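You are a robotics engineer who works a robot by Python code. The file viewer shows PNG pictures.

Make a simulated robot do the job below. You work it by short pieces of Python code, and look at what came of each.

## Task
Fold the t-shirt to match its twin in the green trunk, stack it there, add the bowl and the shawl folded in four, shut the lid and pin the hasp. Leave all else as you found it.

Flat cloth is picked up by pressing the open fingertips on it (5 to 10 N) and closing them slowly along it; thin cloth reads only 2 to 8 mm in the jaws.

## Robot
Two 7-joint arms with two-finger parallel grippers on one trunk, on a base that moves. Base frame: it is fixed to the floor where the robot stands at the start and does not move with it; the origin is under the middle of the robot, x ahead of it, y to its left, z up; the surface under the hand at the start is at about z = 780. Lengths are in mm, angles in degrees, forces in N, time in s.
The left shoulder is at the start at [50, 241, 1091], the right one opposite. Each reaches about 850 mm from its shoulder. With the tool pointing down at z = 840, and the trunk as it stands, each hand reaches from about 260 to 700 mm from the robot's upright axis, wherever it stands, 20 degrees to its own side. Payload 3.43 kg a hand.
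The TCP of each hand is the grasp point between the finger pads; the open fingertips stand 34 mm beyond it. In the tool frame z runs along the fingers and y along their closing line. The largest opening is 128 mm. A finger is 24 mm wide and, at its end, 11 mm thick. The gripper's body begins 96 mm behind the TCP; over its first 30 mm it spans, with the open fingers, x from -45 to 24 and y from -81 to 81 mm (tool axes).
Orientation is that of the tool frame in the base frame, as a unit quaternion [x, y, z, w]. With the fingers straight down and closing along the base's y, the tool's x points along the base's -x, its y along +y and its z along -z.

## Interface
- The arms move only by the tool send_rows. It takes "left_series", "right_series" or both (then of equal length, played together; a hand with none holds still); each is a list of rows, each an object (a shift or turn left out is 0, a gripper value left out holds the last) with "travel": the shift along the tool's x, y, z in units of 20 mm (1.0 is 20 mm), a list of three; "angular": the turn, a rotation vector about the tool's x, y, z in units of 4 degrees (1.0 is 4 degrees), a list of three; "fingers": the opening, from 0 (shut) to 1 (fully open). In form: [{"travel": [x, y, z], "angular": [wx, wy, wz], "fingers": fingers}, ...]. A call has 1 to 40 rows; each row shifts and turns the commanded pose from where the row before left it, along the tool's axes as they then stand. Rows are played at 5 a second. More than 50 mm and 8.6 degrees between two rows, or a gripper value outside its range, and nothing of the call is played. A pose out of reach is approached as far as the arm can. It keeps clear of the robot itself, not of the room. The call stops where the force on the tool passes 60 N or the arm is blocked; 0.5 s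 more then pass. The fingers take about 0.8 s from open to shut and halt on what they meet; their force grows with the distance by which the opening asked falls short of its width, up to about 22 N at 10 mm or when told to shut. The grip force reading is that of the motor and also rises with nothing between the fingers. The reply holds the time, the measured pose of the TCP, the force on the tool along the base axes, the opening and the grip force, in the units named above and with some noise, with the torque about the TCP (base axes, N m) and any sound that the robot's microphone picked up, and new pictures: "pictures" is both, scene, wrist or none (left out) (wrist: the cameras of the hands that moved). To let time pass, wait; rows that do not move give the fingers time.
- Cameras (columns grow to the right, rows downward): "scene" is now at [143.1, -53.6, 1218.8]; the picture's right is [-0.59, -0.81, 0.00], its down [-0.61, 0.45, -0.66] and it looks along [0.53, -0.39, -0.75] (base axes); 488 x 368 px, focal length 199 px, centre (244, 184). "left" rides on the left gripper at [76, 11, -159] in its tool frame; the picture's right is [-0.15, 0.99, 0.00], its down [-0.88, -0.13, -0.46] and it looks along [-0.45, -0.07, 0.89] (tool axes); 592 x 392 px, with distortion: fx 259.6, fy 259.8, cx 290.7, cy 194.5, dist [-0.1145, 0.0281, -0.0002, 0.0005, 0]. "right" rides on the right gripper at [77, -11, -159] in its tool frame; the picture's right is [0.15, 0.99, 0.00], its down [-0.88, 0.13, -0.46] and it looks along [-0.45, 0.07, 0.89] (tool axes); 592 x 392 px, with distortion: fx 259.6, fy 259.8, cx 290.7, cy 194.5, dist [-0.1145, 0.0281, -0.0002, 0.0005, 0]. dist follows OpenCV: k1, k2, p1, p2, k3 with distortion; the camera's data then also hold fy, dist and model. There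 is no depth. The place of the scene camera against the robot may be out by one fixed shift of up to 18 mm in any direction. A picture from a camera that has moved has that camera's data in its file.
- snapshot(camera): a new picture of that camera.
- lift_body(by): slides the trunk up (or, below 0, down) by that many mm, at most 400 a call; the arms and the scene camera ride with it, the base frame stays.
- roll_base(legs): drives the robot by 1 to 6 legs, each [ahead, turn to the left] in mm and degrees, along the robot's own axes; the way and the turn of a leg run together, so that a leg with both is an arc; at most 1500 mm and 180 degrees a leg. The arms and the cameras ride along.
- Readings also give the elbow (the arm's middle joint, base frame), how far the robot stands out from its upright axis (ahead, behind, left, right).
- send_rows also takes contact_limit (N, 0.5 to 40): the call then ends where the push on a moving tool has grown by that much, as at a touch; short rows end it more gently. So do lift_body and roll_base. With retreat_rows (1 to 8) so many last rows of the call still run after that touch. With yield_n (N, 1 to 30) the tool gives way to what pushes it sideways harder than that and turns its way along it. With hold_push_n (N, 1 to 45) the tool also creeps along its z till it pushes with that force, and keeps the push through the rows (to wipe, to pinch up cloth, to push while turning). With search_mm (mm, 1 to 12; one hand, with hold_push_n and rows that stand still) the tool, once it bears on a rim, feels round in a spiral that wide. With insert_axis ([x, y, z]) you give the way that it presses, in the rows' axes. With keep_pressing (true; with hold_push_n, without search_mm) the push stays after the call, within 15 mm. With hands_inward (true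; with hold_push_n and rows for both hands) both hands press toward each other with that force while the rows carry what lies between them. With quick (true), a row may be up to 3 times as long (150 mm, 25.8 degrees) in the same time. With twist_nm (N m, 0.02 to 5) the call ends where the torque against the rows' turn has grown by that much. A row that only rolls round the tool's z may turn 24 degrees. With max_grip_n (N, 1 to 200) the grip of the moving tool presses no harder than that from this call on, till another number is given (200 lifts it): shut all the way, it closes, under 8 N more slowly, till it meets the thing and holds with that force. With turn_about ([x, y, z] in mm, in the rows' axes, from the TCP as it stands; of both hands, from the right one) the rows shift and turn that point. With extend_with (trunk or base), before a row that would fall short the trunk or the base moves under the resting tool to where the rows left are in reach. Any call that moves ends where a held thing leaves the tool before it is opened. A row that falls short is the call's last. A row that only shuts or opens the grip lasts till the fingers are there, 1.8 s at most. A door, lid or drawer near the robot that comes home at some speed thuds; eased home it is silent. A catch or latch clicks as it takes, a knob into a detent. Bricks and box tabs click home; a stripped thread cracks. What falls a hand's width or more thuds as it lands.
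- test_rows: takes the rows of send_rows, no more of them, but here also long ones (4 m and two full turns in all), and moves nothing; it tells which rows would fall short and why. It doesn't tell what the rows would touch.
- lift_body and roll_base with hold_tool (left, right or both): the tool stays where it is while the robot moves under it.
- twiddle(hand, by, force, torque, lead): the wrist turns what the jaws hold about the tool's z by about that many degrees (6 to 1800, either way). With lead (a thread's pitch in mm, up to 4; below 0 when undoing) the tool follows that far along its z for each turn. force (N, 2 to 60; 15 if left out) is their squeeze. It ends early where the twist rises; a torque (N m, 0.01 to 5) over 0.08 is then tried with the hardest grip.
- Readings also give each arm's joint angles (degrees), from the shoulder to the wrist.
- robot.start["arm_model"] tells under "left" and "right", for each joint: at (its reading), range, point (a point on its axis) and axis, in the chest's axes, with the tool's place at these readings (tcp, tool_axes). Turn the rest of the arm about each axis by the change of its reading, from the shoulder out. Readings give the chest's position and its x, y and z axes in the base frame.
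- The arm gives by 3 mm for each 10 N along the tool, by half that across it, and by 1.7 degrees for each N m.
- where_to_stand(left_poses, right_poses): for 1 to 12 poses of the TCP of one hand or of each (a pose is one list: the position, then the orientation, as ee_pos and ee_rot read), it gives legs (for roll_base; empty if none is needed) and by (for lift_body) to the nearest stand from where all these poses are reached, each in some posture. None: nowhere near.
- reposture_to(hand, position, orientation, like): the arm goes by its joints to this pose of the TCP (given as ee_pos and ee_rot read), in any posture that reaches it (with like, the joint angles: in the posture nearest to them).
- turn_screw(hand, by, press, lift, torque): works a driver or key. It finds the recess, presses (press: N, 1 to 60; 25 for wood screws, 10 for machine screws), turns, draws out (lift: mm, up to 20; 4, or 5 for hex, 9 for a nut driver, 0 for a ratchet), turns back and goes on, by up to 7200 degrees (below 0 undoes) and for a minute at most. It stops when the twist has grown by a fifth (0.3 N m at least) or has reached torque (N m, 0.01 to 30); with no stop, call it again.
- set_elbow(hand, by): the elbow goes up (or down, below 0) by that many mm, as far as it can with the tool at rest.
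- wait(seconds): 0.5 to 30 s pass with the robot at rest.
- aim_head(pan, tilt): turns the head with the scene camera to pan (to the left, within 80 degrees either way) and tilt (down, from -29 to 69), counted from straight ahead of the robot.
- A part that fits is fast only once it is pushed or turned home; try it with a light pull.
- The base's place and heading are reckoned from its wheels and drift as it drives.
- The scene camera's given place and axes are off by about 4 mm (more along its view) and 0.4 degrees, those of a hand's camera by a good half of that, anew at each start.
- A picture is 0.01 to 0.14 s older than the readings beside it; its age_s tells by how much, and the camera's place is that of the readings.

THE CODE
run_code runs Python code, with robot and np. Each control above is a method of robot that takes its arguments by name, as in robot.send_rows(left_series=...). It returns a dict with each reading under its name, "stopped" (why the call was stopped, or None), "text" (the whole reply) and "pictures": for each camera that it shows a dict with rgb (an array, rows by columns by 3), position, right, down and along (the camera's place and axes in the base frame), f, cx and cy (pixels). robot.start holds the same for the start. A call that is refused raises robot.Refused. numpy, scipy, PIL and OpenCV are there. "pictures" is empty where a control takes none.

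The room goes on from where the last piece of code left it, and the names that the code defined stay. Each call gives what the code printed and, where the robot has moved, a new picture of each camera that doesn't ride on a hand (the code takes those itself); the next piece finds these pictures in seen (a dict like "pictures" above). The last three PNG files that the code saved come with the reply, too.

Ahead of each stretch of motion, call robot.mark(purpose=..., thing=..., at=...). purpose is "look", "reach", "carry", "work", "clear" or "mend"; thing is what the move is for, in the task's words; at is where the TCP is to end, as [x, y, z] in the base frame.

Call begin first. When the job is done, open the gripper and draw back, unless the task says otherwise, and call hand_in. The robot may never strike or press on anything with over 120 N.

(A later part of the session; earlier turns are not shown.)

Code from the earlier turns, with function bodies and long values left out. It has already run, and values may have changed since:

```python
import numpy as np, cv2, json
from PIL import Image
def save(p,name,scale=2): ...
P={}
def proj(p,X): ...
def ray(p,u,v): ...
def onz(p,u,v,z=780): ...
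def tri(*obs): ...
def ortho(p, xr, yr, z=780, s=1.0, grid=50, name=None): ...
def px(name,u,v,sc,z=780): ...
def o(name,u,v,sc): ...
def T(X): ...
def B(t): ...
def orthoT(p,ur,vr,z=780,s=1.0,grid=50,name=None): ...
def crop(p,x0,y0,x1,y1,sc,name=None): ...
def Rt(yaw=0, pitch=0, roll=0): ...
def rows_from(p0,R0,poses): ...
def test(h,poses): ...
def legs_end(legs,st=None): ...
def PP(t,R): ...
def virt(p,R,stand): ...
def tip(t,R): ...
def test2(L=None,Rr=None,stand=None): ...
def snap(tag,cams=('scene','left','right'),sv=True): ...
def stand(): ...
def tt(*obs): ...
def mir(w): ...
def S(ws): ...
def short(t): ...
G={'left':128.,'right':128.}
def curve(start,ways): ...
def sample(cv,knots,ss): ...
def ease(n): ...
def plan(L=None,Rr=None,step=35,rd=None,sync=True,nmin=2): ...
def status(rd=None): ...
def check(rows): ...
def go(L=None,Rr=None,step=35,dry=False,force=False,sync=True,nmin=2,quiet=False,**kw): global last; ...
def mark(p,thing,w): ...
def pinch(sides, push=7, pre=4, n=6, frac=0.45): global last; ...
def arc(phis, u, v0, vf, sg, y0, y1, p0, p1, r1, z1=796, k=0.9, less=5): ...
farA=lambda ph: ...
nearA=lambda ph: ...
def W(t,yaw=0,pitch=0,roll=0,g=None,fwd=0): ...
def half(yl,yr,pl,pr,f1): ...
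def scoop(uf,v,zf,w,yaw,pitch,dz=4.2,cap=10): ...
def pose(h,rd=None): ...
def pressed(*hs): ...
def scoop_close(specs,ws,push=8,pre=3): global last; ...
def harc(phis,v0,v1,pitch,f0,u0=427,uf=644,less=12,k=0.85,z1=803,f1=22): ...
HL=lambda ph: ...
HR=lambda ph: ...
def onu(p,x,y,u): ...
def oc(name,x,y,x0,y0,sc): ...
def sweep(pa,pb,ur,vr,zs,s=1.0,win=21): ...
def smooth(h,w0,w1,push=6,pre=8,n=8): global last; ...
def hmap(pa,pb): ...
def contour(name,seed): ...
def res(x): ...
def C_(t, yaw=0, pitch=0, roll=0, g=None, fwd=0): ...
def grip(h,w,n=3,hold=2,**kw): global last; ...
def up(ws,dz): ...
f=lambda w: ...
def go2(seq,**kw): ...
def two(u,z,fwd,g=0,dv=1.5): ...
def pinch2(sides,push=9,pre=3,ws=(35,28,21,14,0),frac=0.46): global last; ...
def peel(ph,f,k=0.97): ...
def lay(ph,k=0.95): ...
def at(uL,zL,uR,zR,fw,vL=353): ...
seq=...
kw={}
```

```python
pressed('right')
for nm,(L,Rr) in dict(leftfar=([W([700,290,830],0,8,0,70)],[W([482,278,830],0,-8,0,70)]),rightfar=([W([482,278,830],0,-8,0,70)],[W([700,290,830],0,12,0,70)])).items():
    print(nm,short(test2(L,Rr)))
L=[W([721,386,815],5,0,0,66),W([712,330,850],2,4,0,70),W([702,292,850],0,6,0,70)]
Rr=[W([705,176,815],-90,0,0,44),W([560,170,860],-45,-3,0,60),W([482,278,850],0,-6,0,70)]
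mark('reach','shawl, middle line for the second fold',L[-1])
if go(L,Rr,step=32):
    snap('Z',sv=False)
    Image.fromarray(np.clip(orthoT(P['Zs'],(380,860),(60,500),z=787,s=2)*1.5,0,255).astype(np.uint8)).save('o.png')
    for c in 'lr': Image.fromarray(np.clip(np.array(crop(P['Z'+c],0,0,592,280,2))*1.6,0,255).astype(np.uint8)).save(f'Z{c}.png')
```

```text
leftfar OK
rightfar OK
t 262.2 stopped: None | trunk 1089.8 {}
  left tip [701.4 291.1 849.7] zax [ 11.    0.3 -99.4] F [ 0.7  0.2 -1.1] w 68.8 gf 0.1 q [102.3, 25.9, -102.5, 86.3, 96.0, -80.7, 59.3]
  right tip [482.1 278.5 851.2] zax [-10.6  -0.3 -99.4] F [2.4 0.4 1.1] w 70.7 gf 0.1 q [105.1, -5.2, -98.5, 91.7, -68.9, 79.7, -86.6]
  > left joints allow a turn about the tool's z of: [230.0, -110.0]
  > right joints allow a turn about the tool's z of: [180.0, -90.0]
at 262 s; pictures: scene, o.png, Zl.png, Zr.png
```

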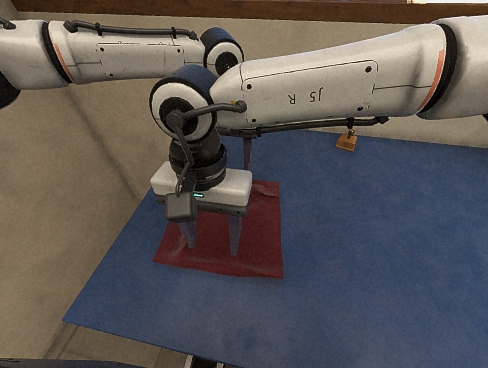

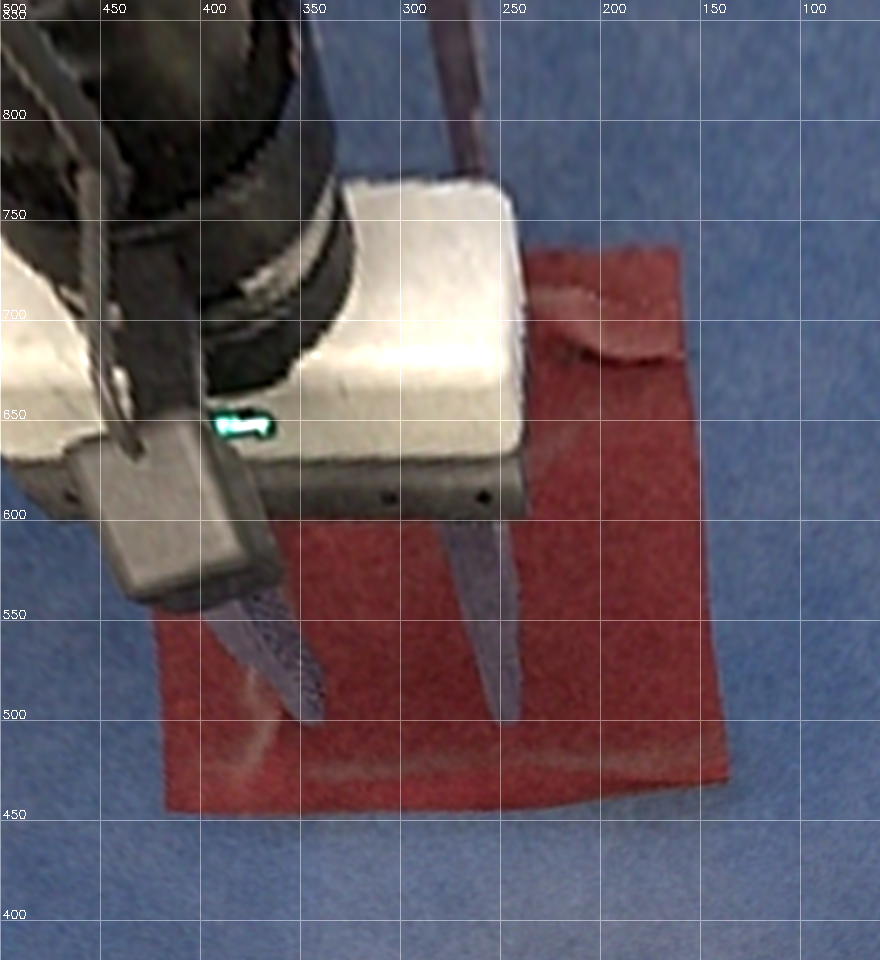

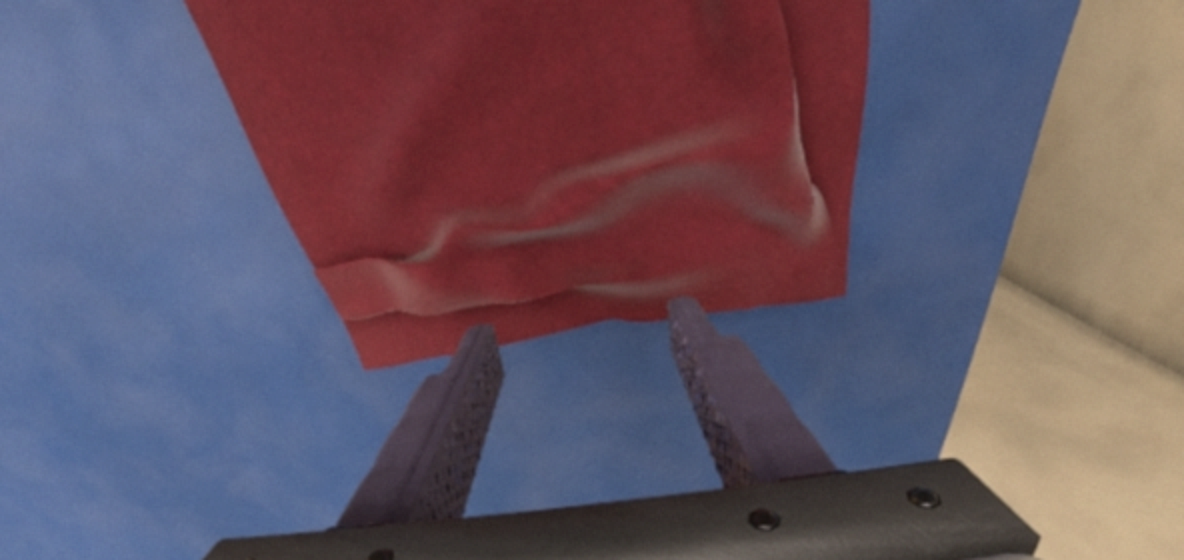

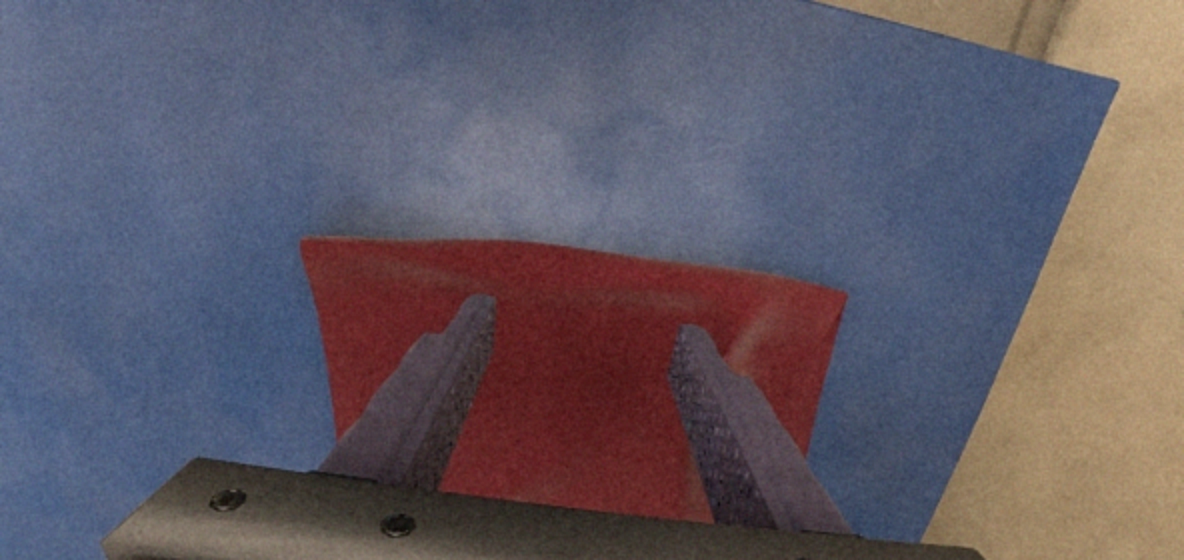

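```python
status()
snap('k0',('scene','left','right'),True)
```

```text
t 262.2 stopped: None | trunk 1089.8 {}
  left tip [701.4 291.1 849.7] zax [ 11.    0.3 -99.4] F [ 0.7  0.2 -1.1] w 68.8 gf 0.1 q [102.3, 25.9, -102.5, 86.3, 96.0, -80.7, 59.3]
  right tip [482.1 278.5 851.2] zax [-10.6  -0.3 -99.4] F [2.4 0.4 1.1] w 70.7 gf 0.1 q [105.1, -5.2, -98.5, 91.7, -68.9, 79.7, -86.6]
  > left joints allow a turn about the tool's z of: [230.0, -110.0]
  > right joints allow a turn about the tool's z of: [180.0, -90.0]
at 262 s; pictures: k0s.png, k0l.png, k0r.png
```

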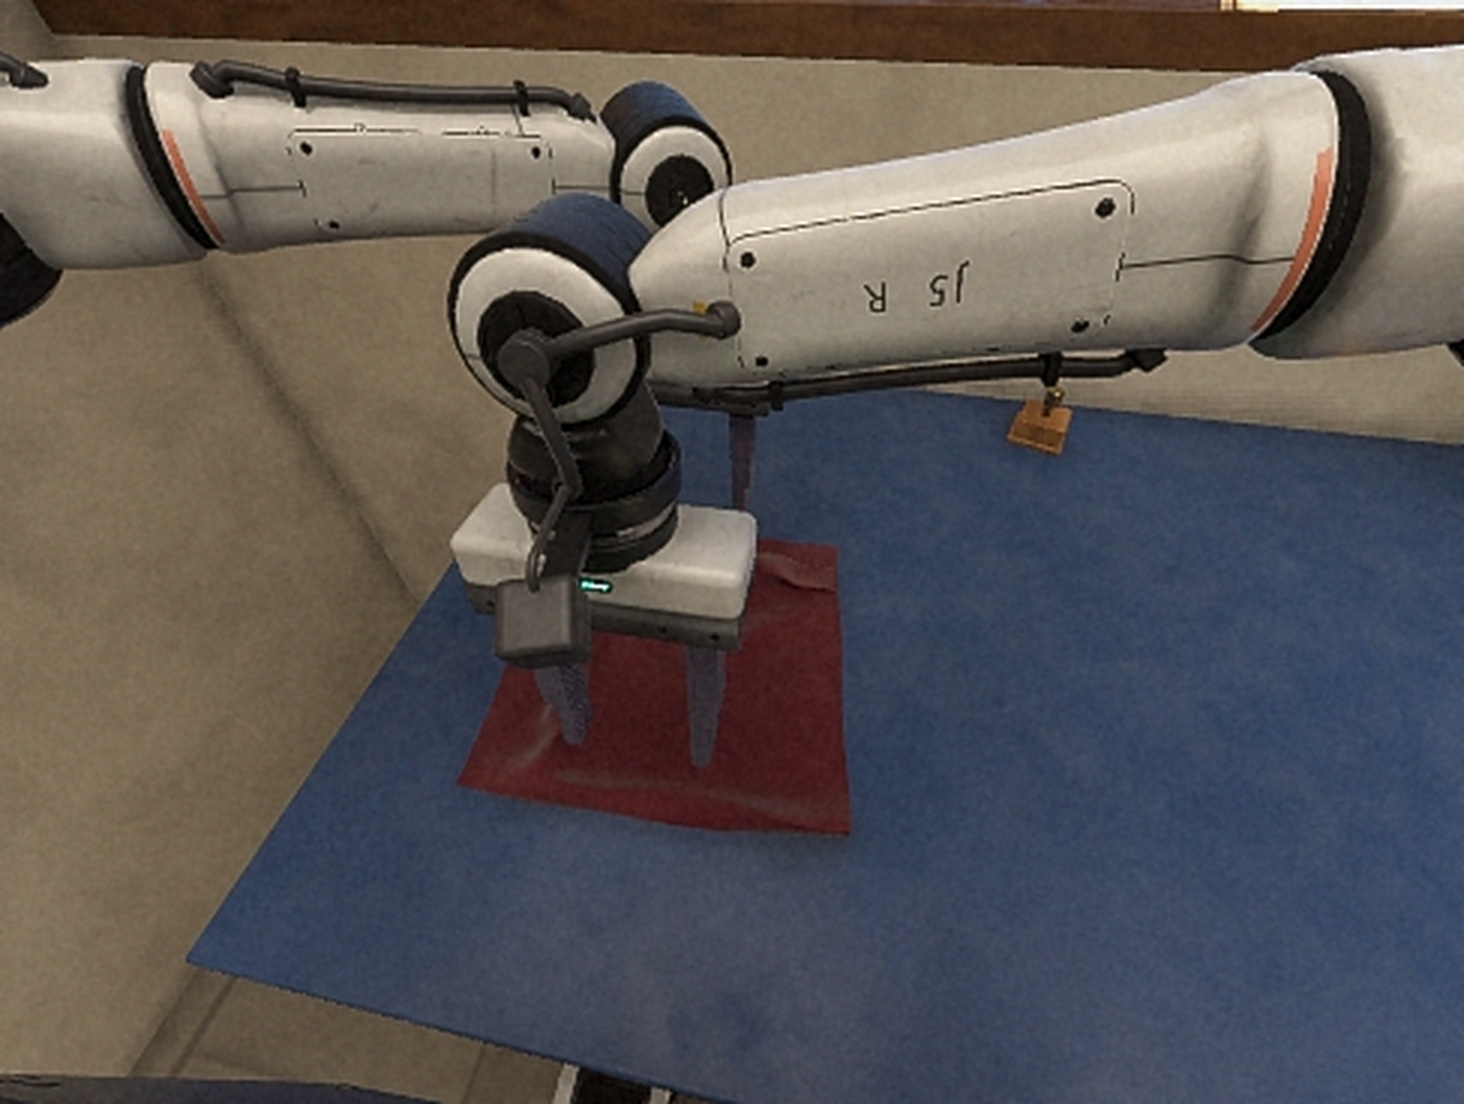

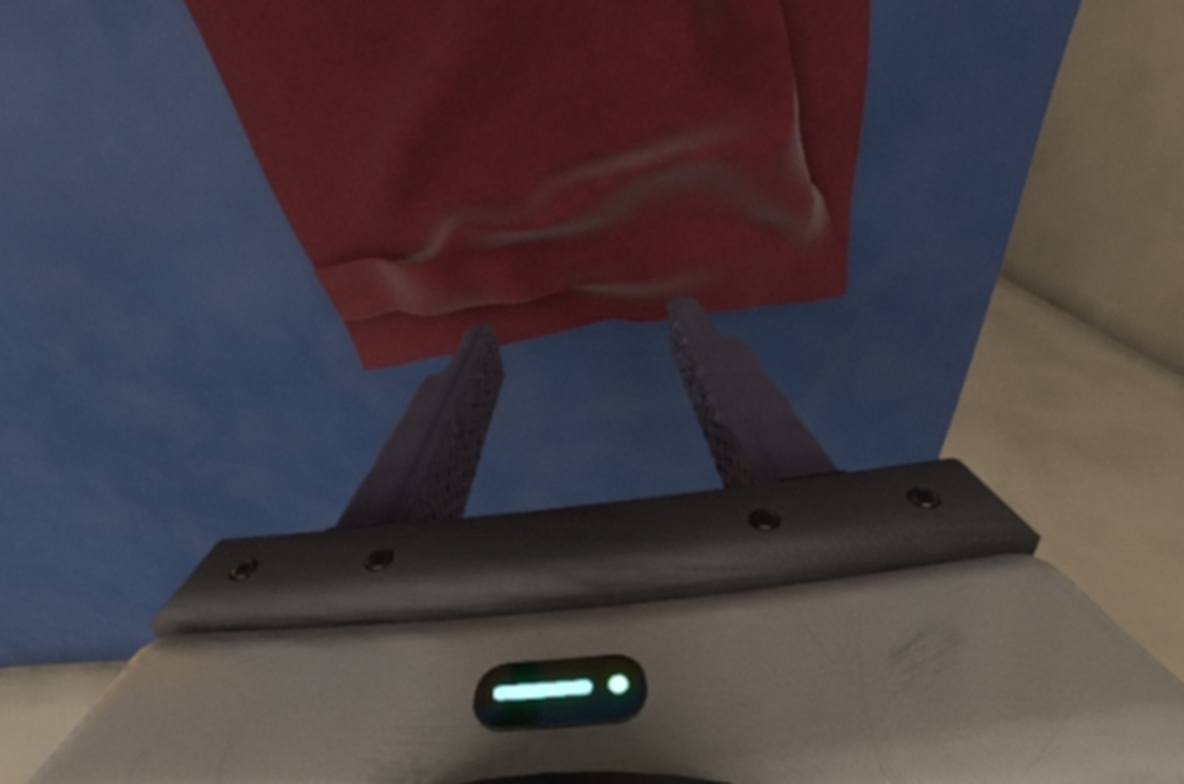

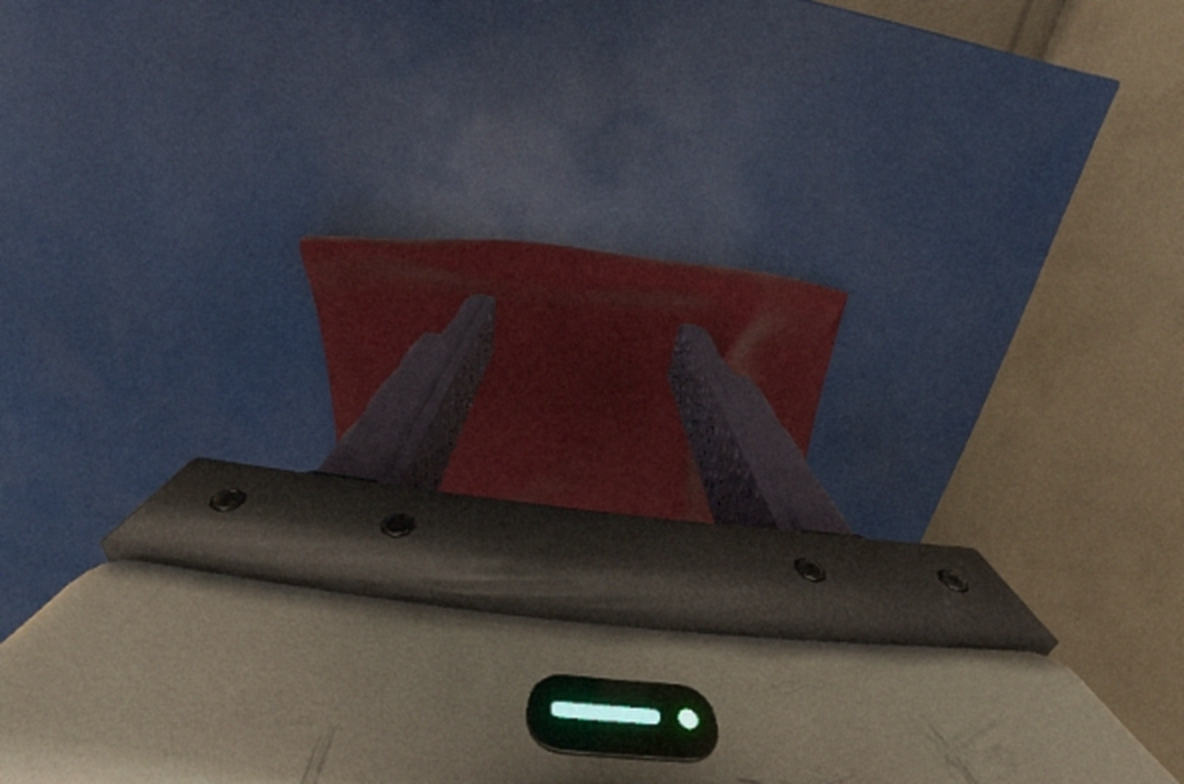

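```python
orthoT(P['k0l'],(430,790),(100,470),783,2.6,name='k0lo.png')
```

```text
at 262 s; pictures: k0lo.png
```

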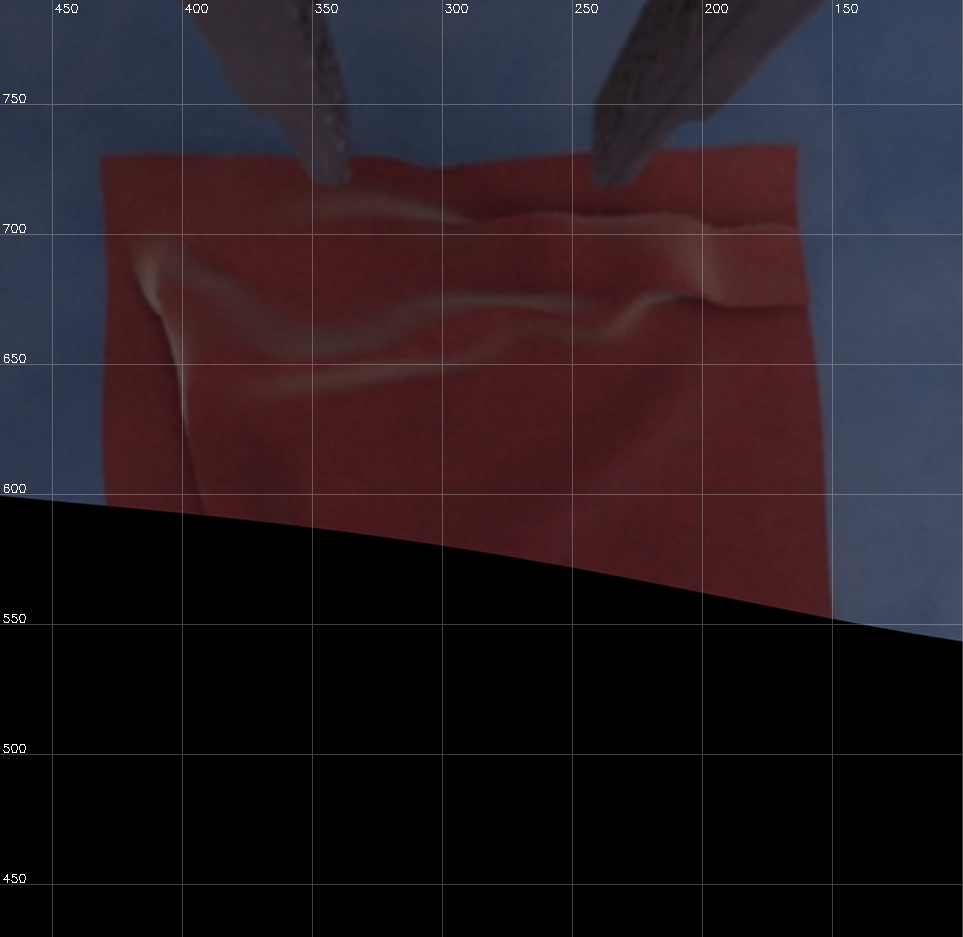

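```python
wl=W([713,295,785],0,2,0,70); wr=W([483,278,785],0,-2,0,70)
print(go([wl],[wr],dry=True))
mark('reach','shawl',wl)
ok=go([W([711,294,805],0,3,0,70),wl],[W([483,278,805],0,-3,0,70),wr],step=20)
if ok:
    mark('work','shawl',wl)
    kw={}
    for h in ('left','right'):
        rows=[{'travel':[0,0,0],'fingers':70/128} for _ in range(4)]
        for i,x in enumerate((63,56,49,42,35,28)):
            rows.append({'travel':[0,0.005*(-1)**i,0],'fingers':x/128})
        kw[h+'_series']=rows
    last=robot.send_rows(hold_push_n=6,**kw); G['left']=G['right']=28.; status()
snap('k1',('scene','left','right'),True)
```

```text
dry 2 rows: every row is in reach
False
t 264.1 stopped: None | trunk 1088.8 {}
  left tip [713.1 295.2 785.1] zax [  3.4   0.1 -99.9] F [ 1.1 -0.2 -0.4] w 68.8 gf 0.1 q [95.6, 22.6, -105.3, 76.9, 96.5, -77.3, 53.2]
  right tip [483.6 277.6 784.8] zax [ -3.6   0.1 -99.9] F [0.9 1.2 3.1] w 67.3 gf 0.1 q [100.9, -6.8, -105.5, 95.1, -78.1, 72.1, -81.7]
  > left joints allow a turn about the tool's z of: [220.0, -120.0]
  > right joints allow a turn about the tool's z of: [200.0, -90.0]
t 272.6 stopped: None | trunk 1088.8 {}
  left tip [713.6 293.4 783.3] zax [  3.5  -0.7 -99.9] F [ 1.3 -3.1  6.3] w 28.5 gf 1.3 q [95.1, 22.5, -105.0, 76.5, 96.4, -77.0, 53.2]
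  right tip [483.  277.6 783.1] zax [  -2.8    0.2 -100. ] F [2.1 2.9 4.4] w 28.1 gf 1.2 q [100.9, -7.0, -105.8, 95.3, -78.6, 71.9, -81.2]
  > left joints allow a turn about the tool's z of: [220.0, -120.0]
  > right joints allow a turn about the tool's z of: [210.0, -90.0]
at 273 s; pictures: scene, k1s.png, k1l.png, k1r.png
```

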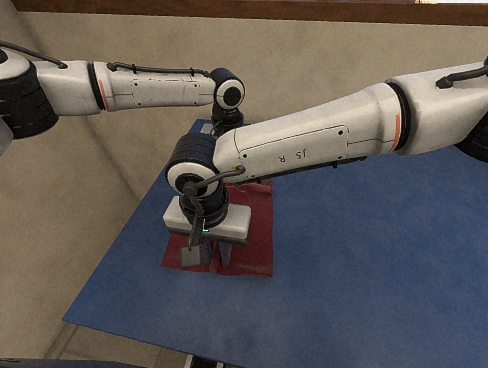

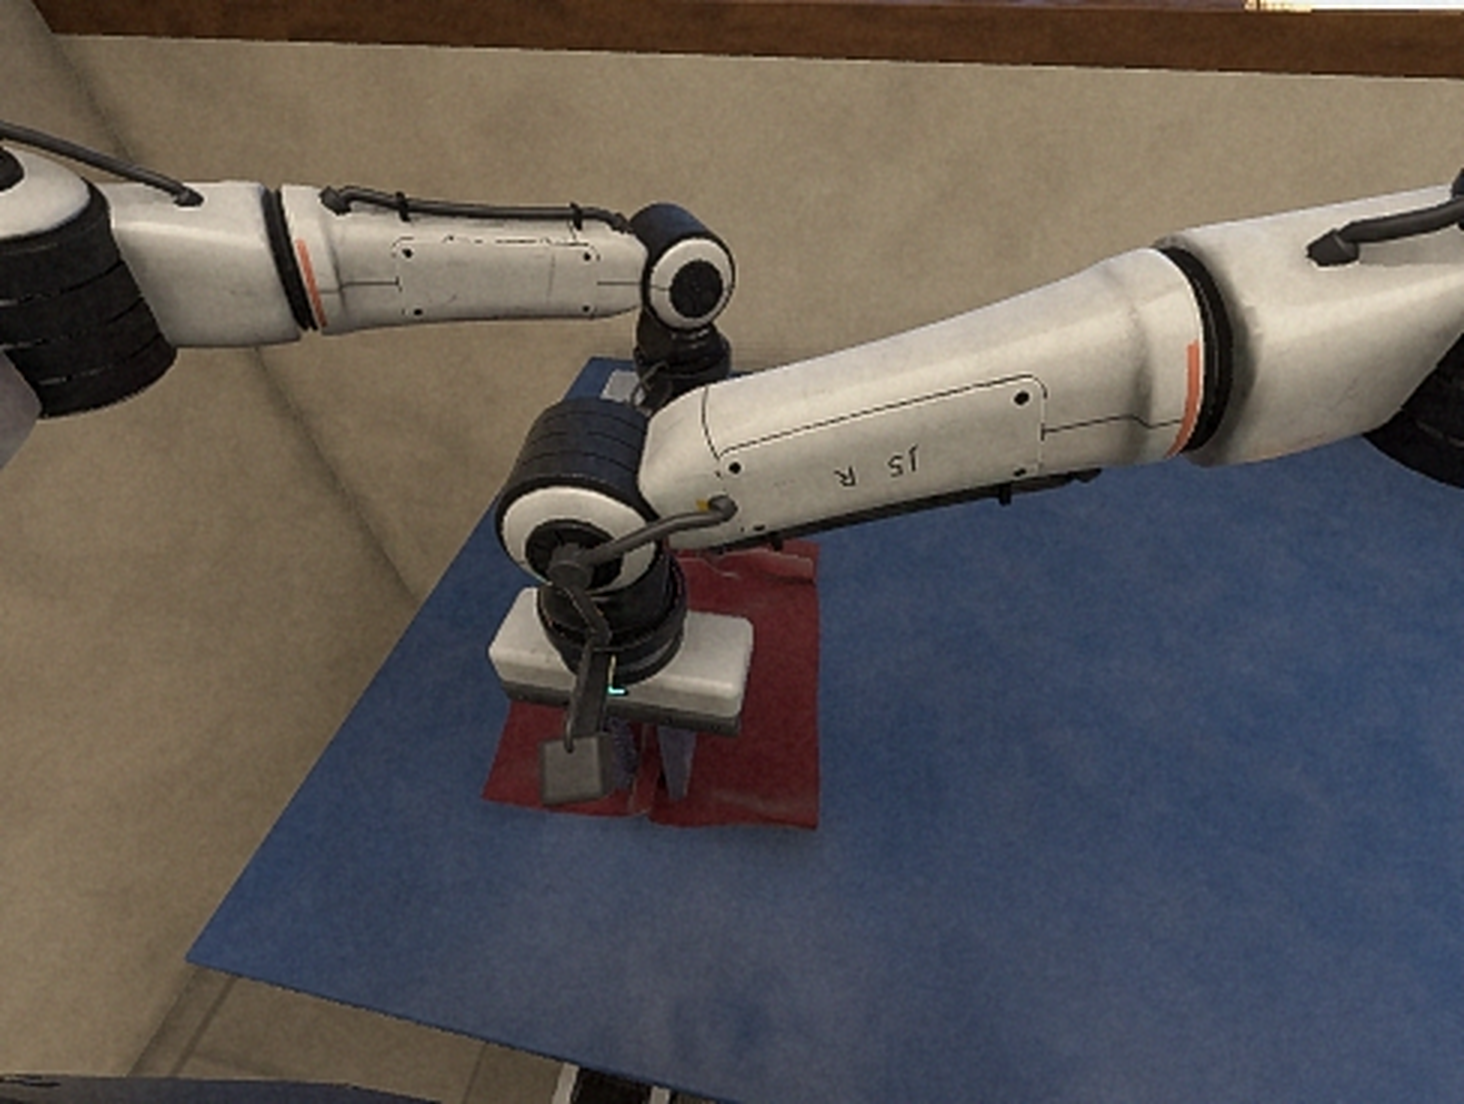

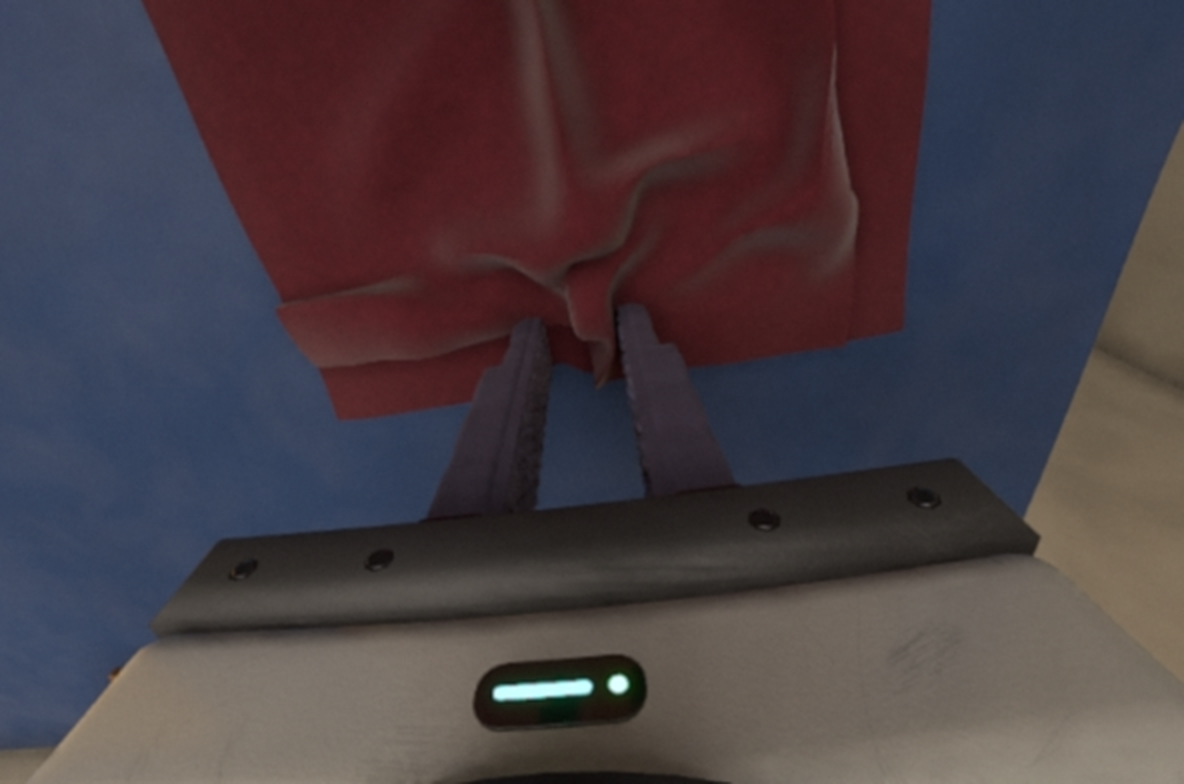

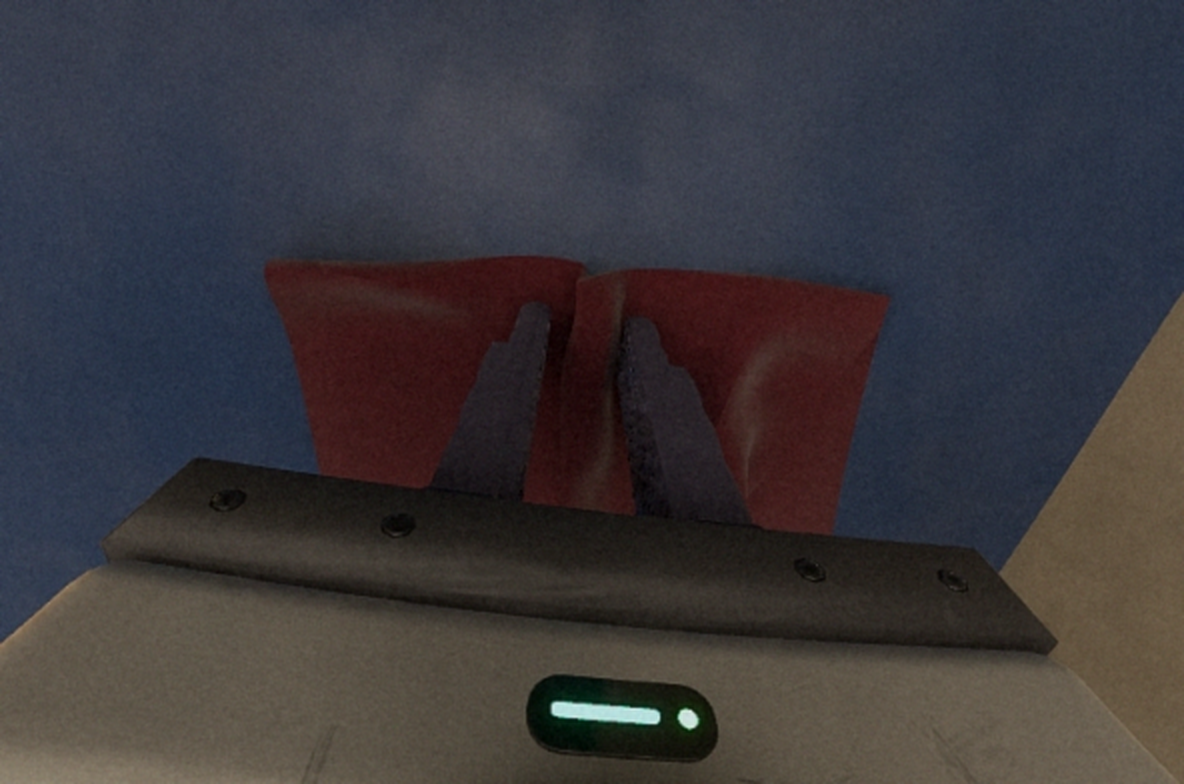

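```python
orthoT(P['k1l'],(580,790),(100,470),783,3,name='k1lo.png')
orthoT(P['k1r'],(400,580),(100,470),783,3,name='k1ro.png')
crop(P['k1l'],200,100,400,220,6,'k1lc.png')
```

```text
at 273 s; pictures: k1lo.png, k1ro.png, k1lc.png
```

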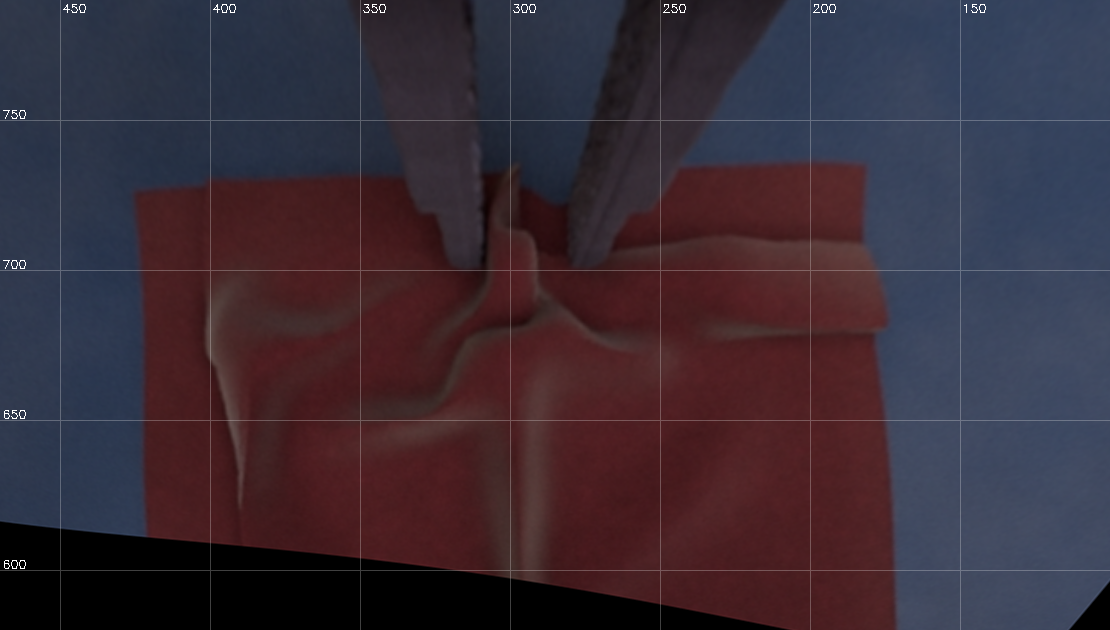

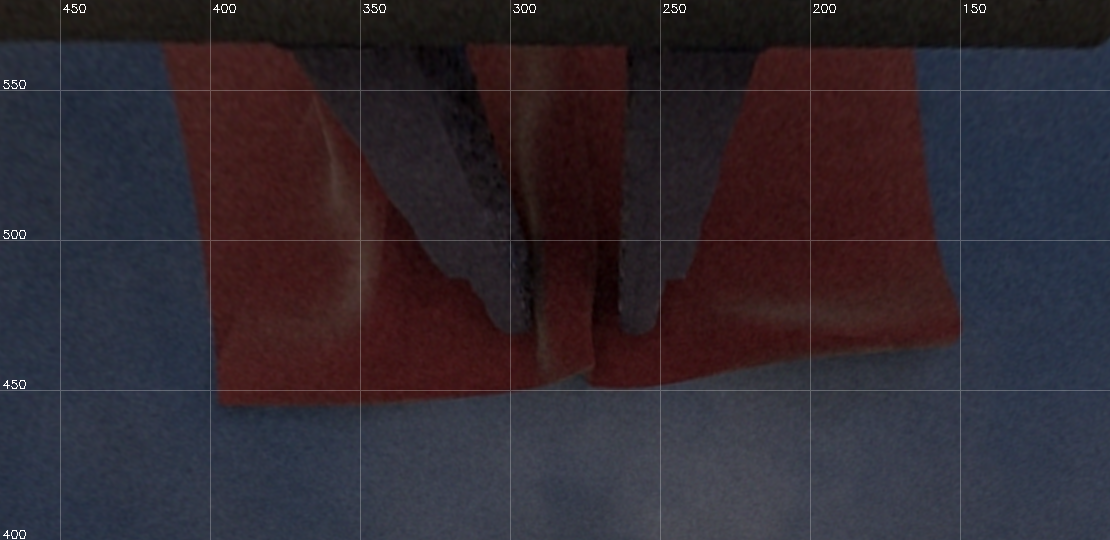

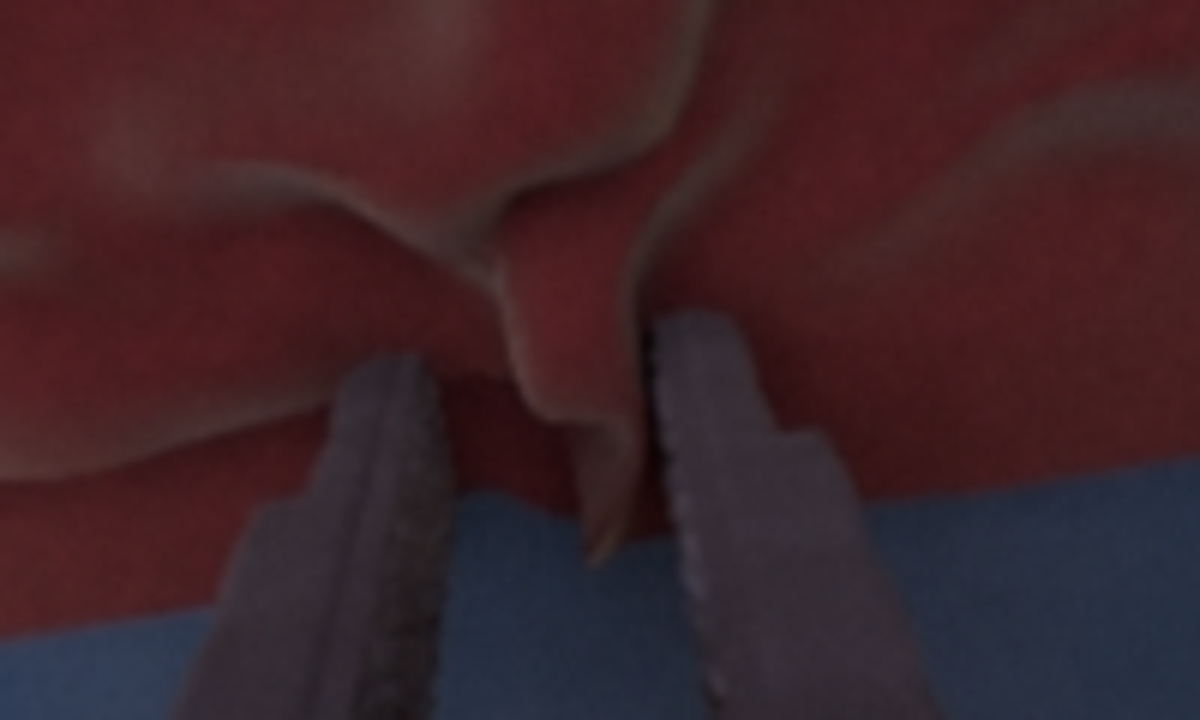

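```python
mark('work','shawl',wl)
kw={}
for h in ('left','right'):
    rows=[]
    for i,x in enumerate((21,14,0,0,0)):
        rows.append({'travel':[0,0.005*(-1)**i,0],'fingers':x/128})
    kw[h+'_series']=rows
last=robot.send_rows(hold_push_n=6,**kw); G['left']=G['right']=0.; status()
snap('k2',('left','right'),True)
orthoT(P['k2l'],(580,790),(100,470),783,3,name='k2lo.png')
```

```text
t 279.4 stopped: None | trunk 1088.8 {}
  left tip [713.7 294.9 783.6] zax [  3.6  -0.1 -99.9] F [ 0.6 -0.3  5.2] w 7.0 gf 4.5 q [95.1, 22.5, -104.9, 76.6, 96.1, -77.4, 53.0]
  right tip [482.9 278.1 783. ] zax [  -3.     0.4 -100. ] F [1.2 3.4 7.4] w 4.1 gf 8.3 q [100.7, -6.9, -105.7, 95.3, -78.7, 71.9, -81.1]
  > left joints allow a turn about the tool's z of: [220.0, -120.0]
  > right joints allow a turn about the tool's z of: [210.0, -90.0]
at 279 s; pictures: scene, k2l.png, k2r.png, k2lo.png
```

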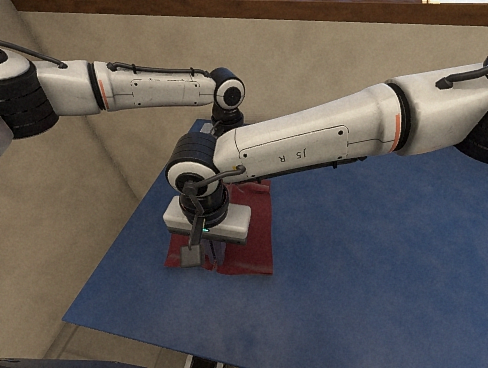

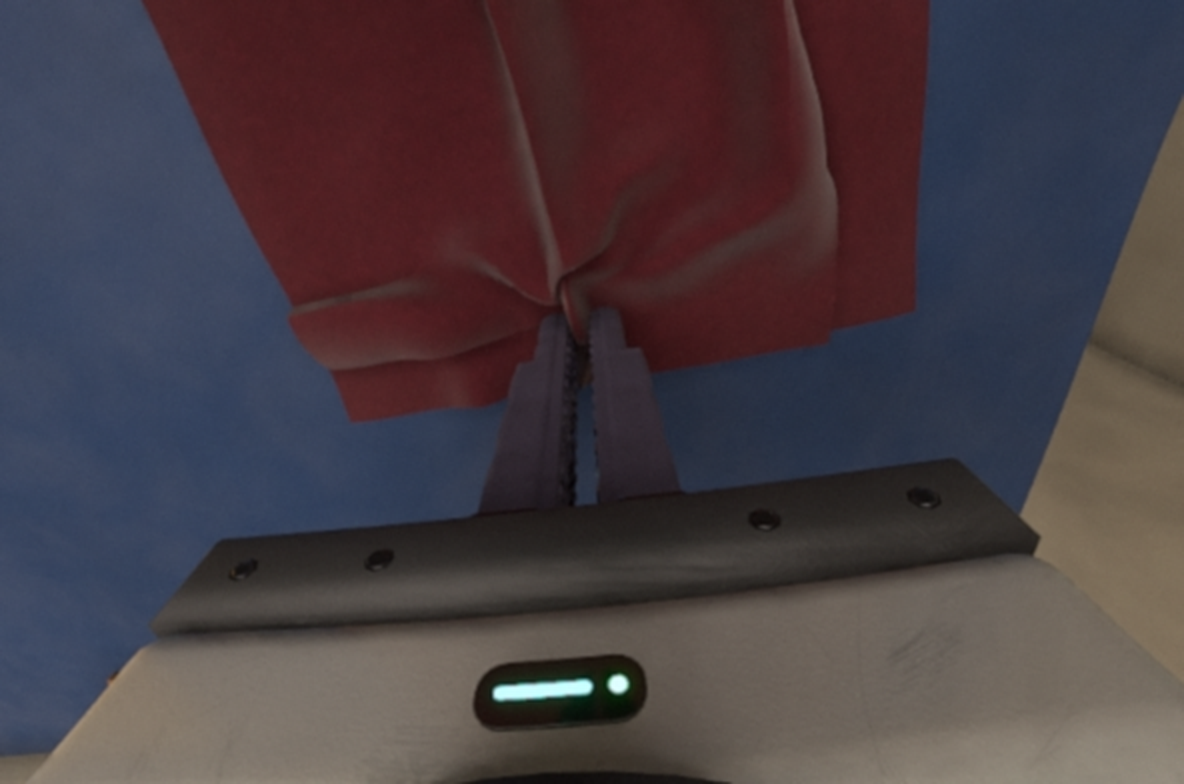

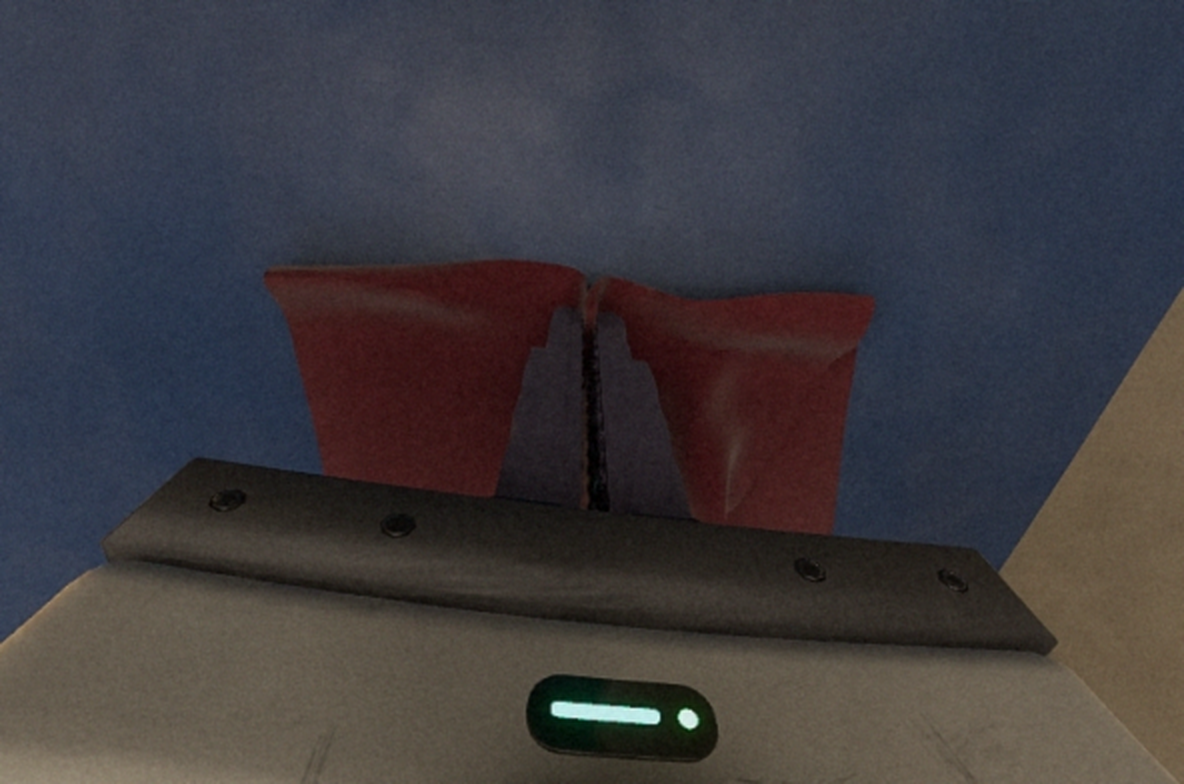

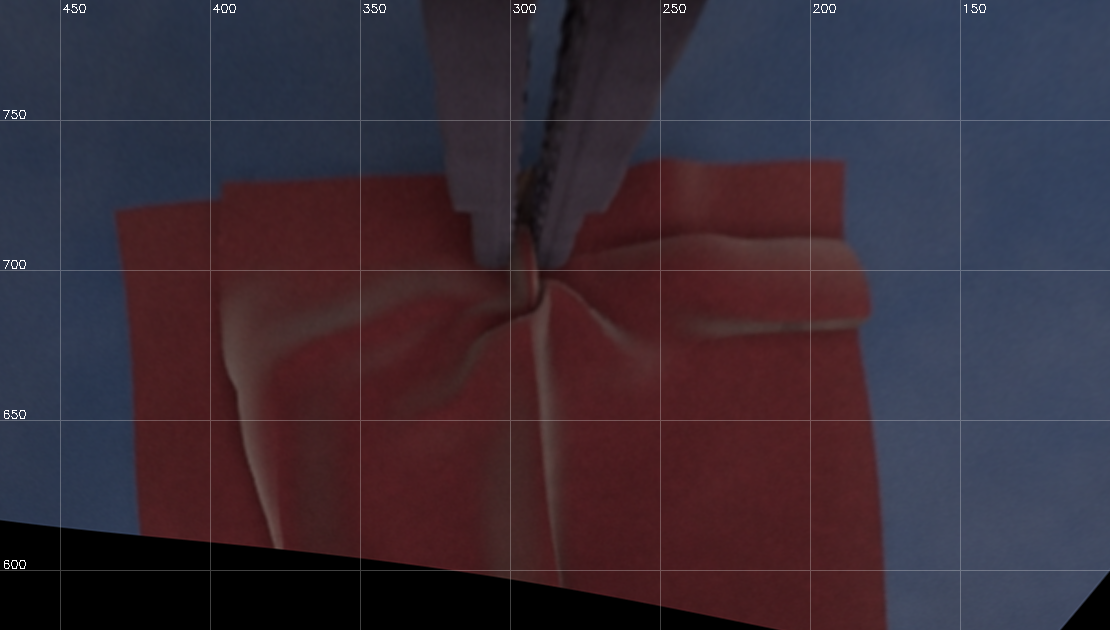

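```python
pressed('left','right')
wl=W([713,295,820],0,2,0,0); wr=W([483,278,820],0,-2,0,0)
mark('work','shawl',wl)
go([wl],[wr],step=8)
snap('k3',('left','right'),True)
orthoT(P['k3l'],(580,790),(100,470),783,3,name='k3lo.png')
```

```text
t 281.1 stopped: None | trunk 1088.8 {}
  left tip [712.9 295.2 817.4] zax [  3.2   0.3 -99.9] F [ 0.1 -0.4 -2.1] w 3.0 gf 21.7 q [97.9, 22.9, -102.8, 77.1, 97.8, -81.2, 52.9]
  right tip [483.2 277.8 820.4] zax [ -4.    0.3 -99.9] F [ 1.3  2.6 -0.6] w 4.1 gf 7.2 q [103.7, -5.8, -101.6, 95.3, -74.9, 75.8, -82.3]
  > left joints allow a turn about the tool's z of: [220.0, -120.0]
  > right joints allow a turn about the tool's z of: [190.0, -90.0]
at 281 s; pictures: scene, k3l.png, k3r.png, k3lo.png
```

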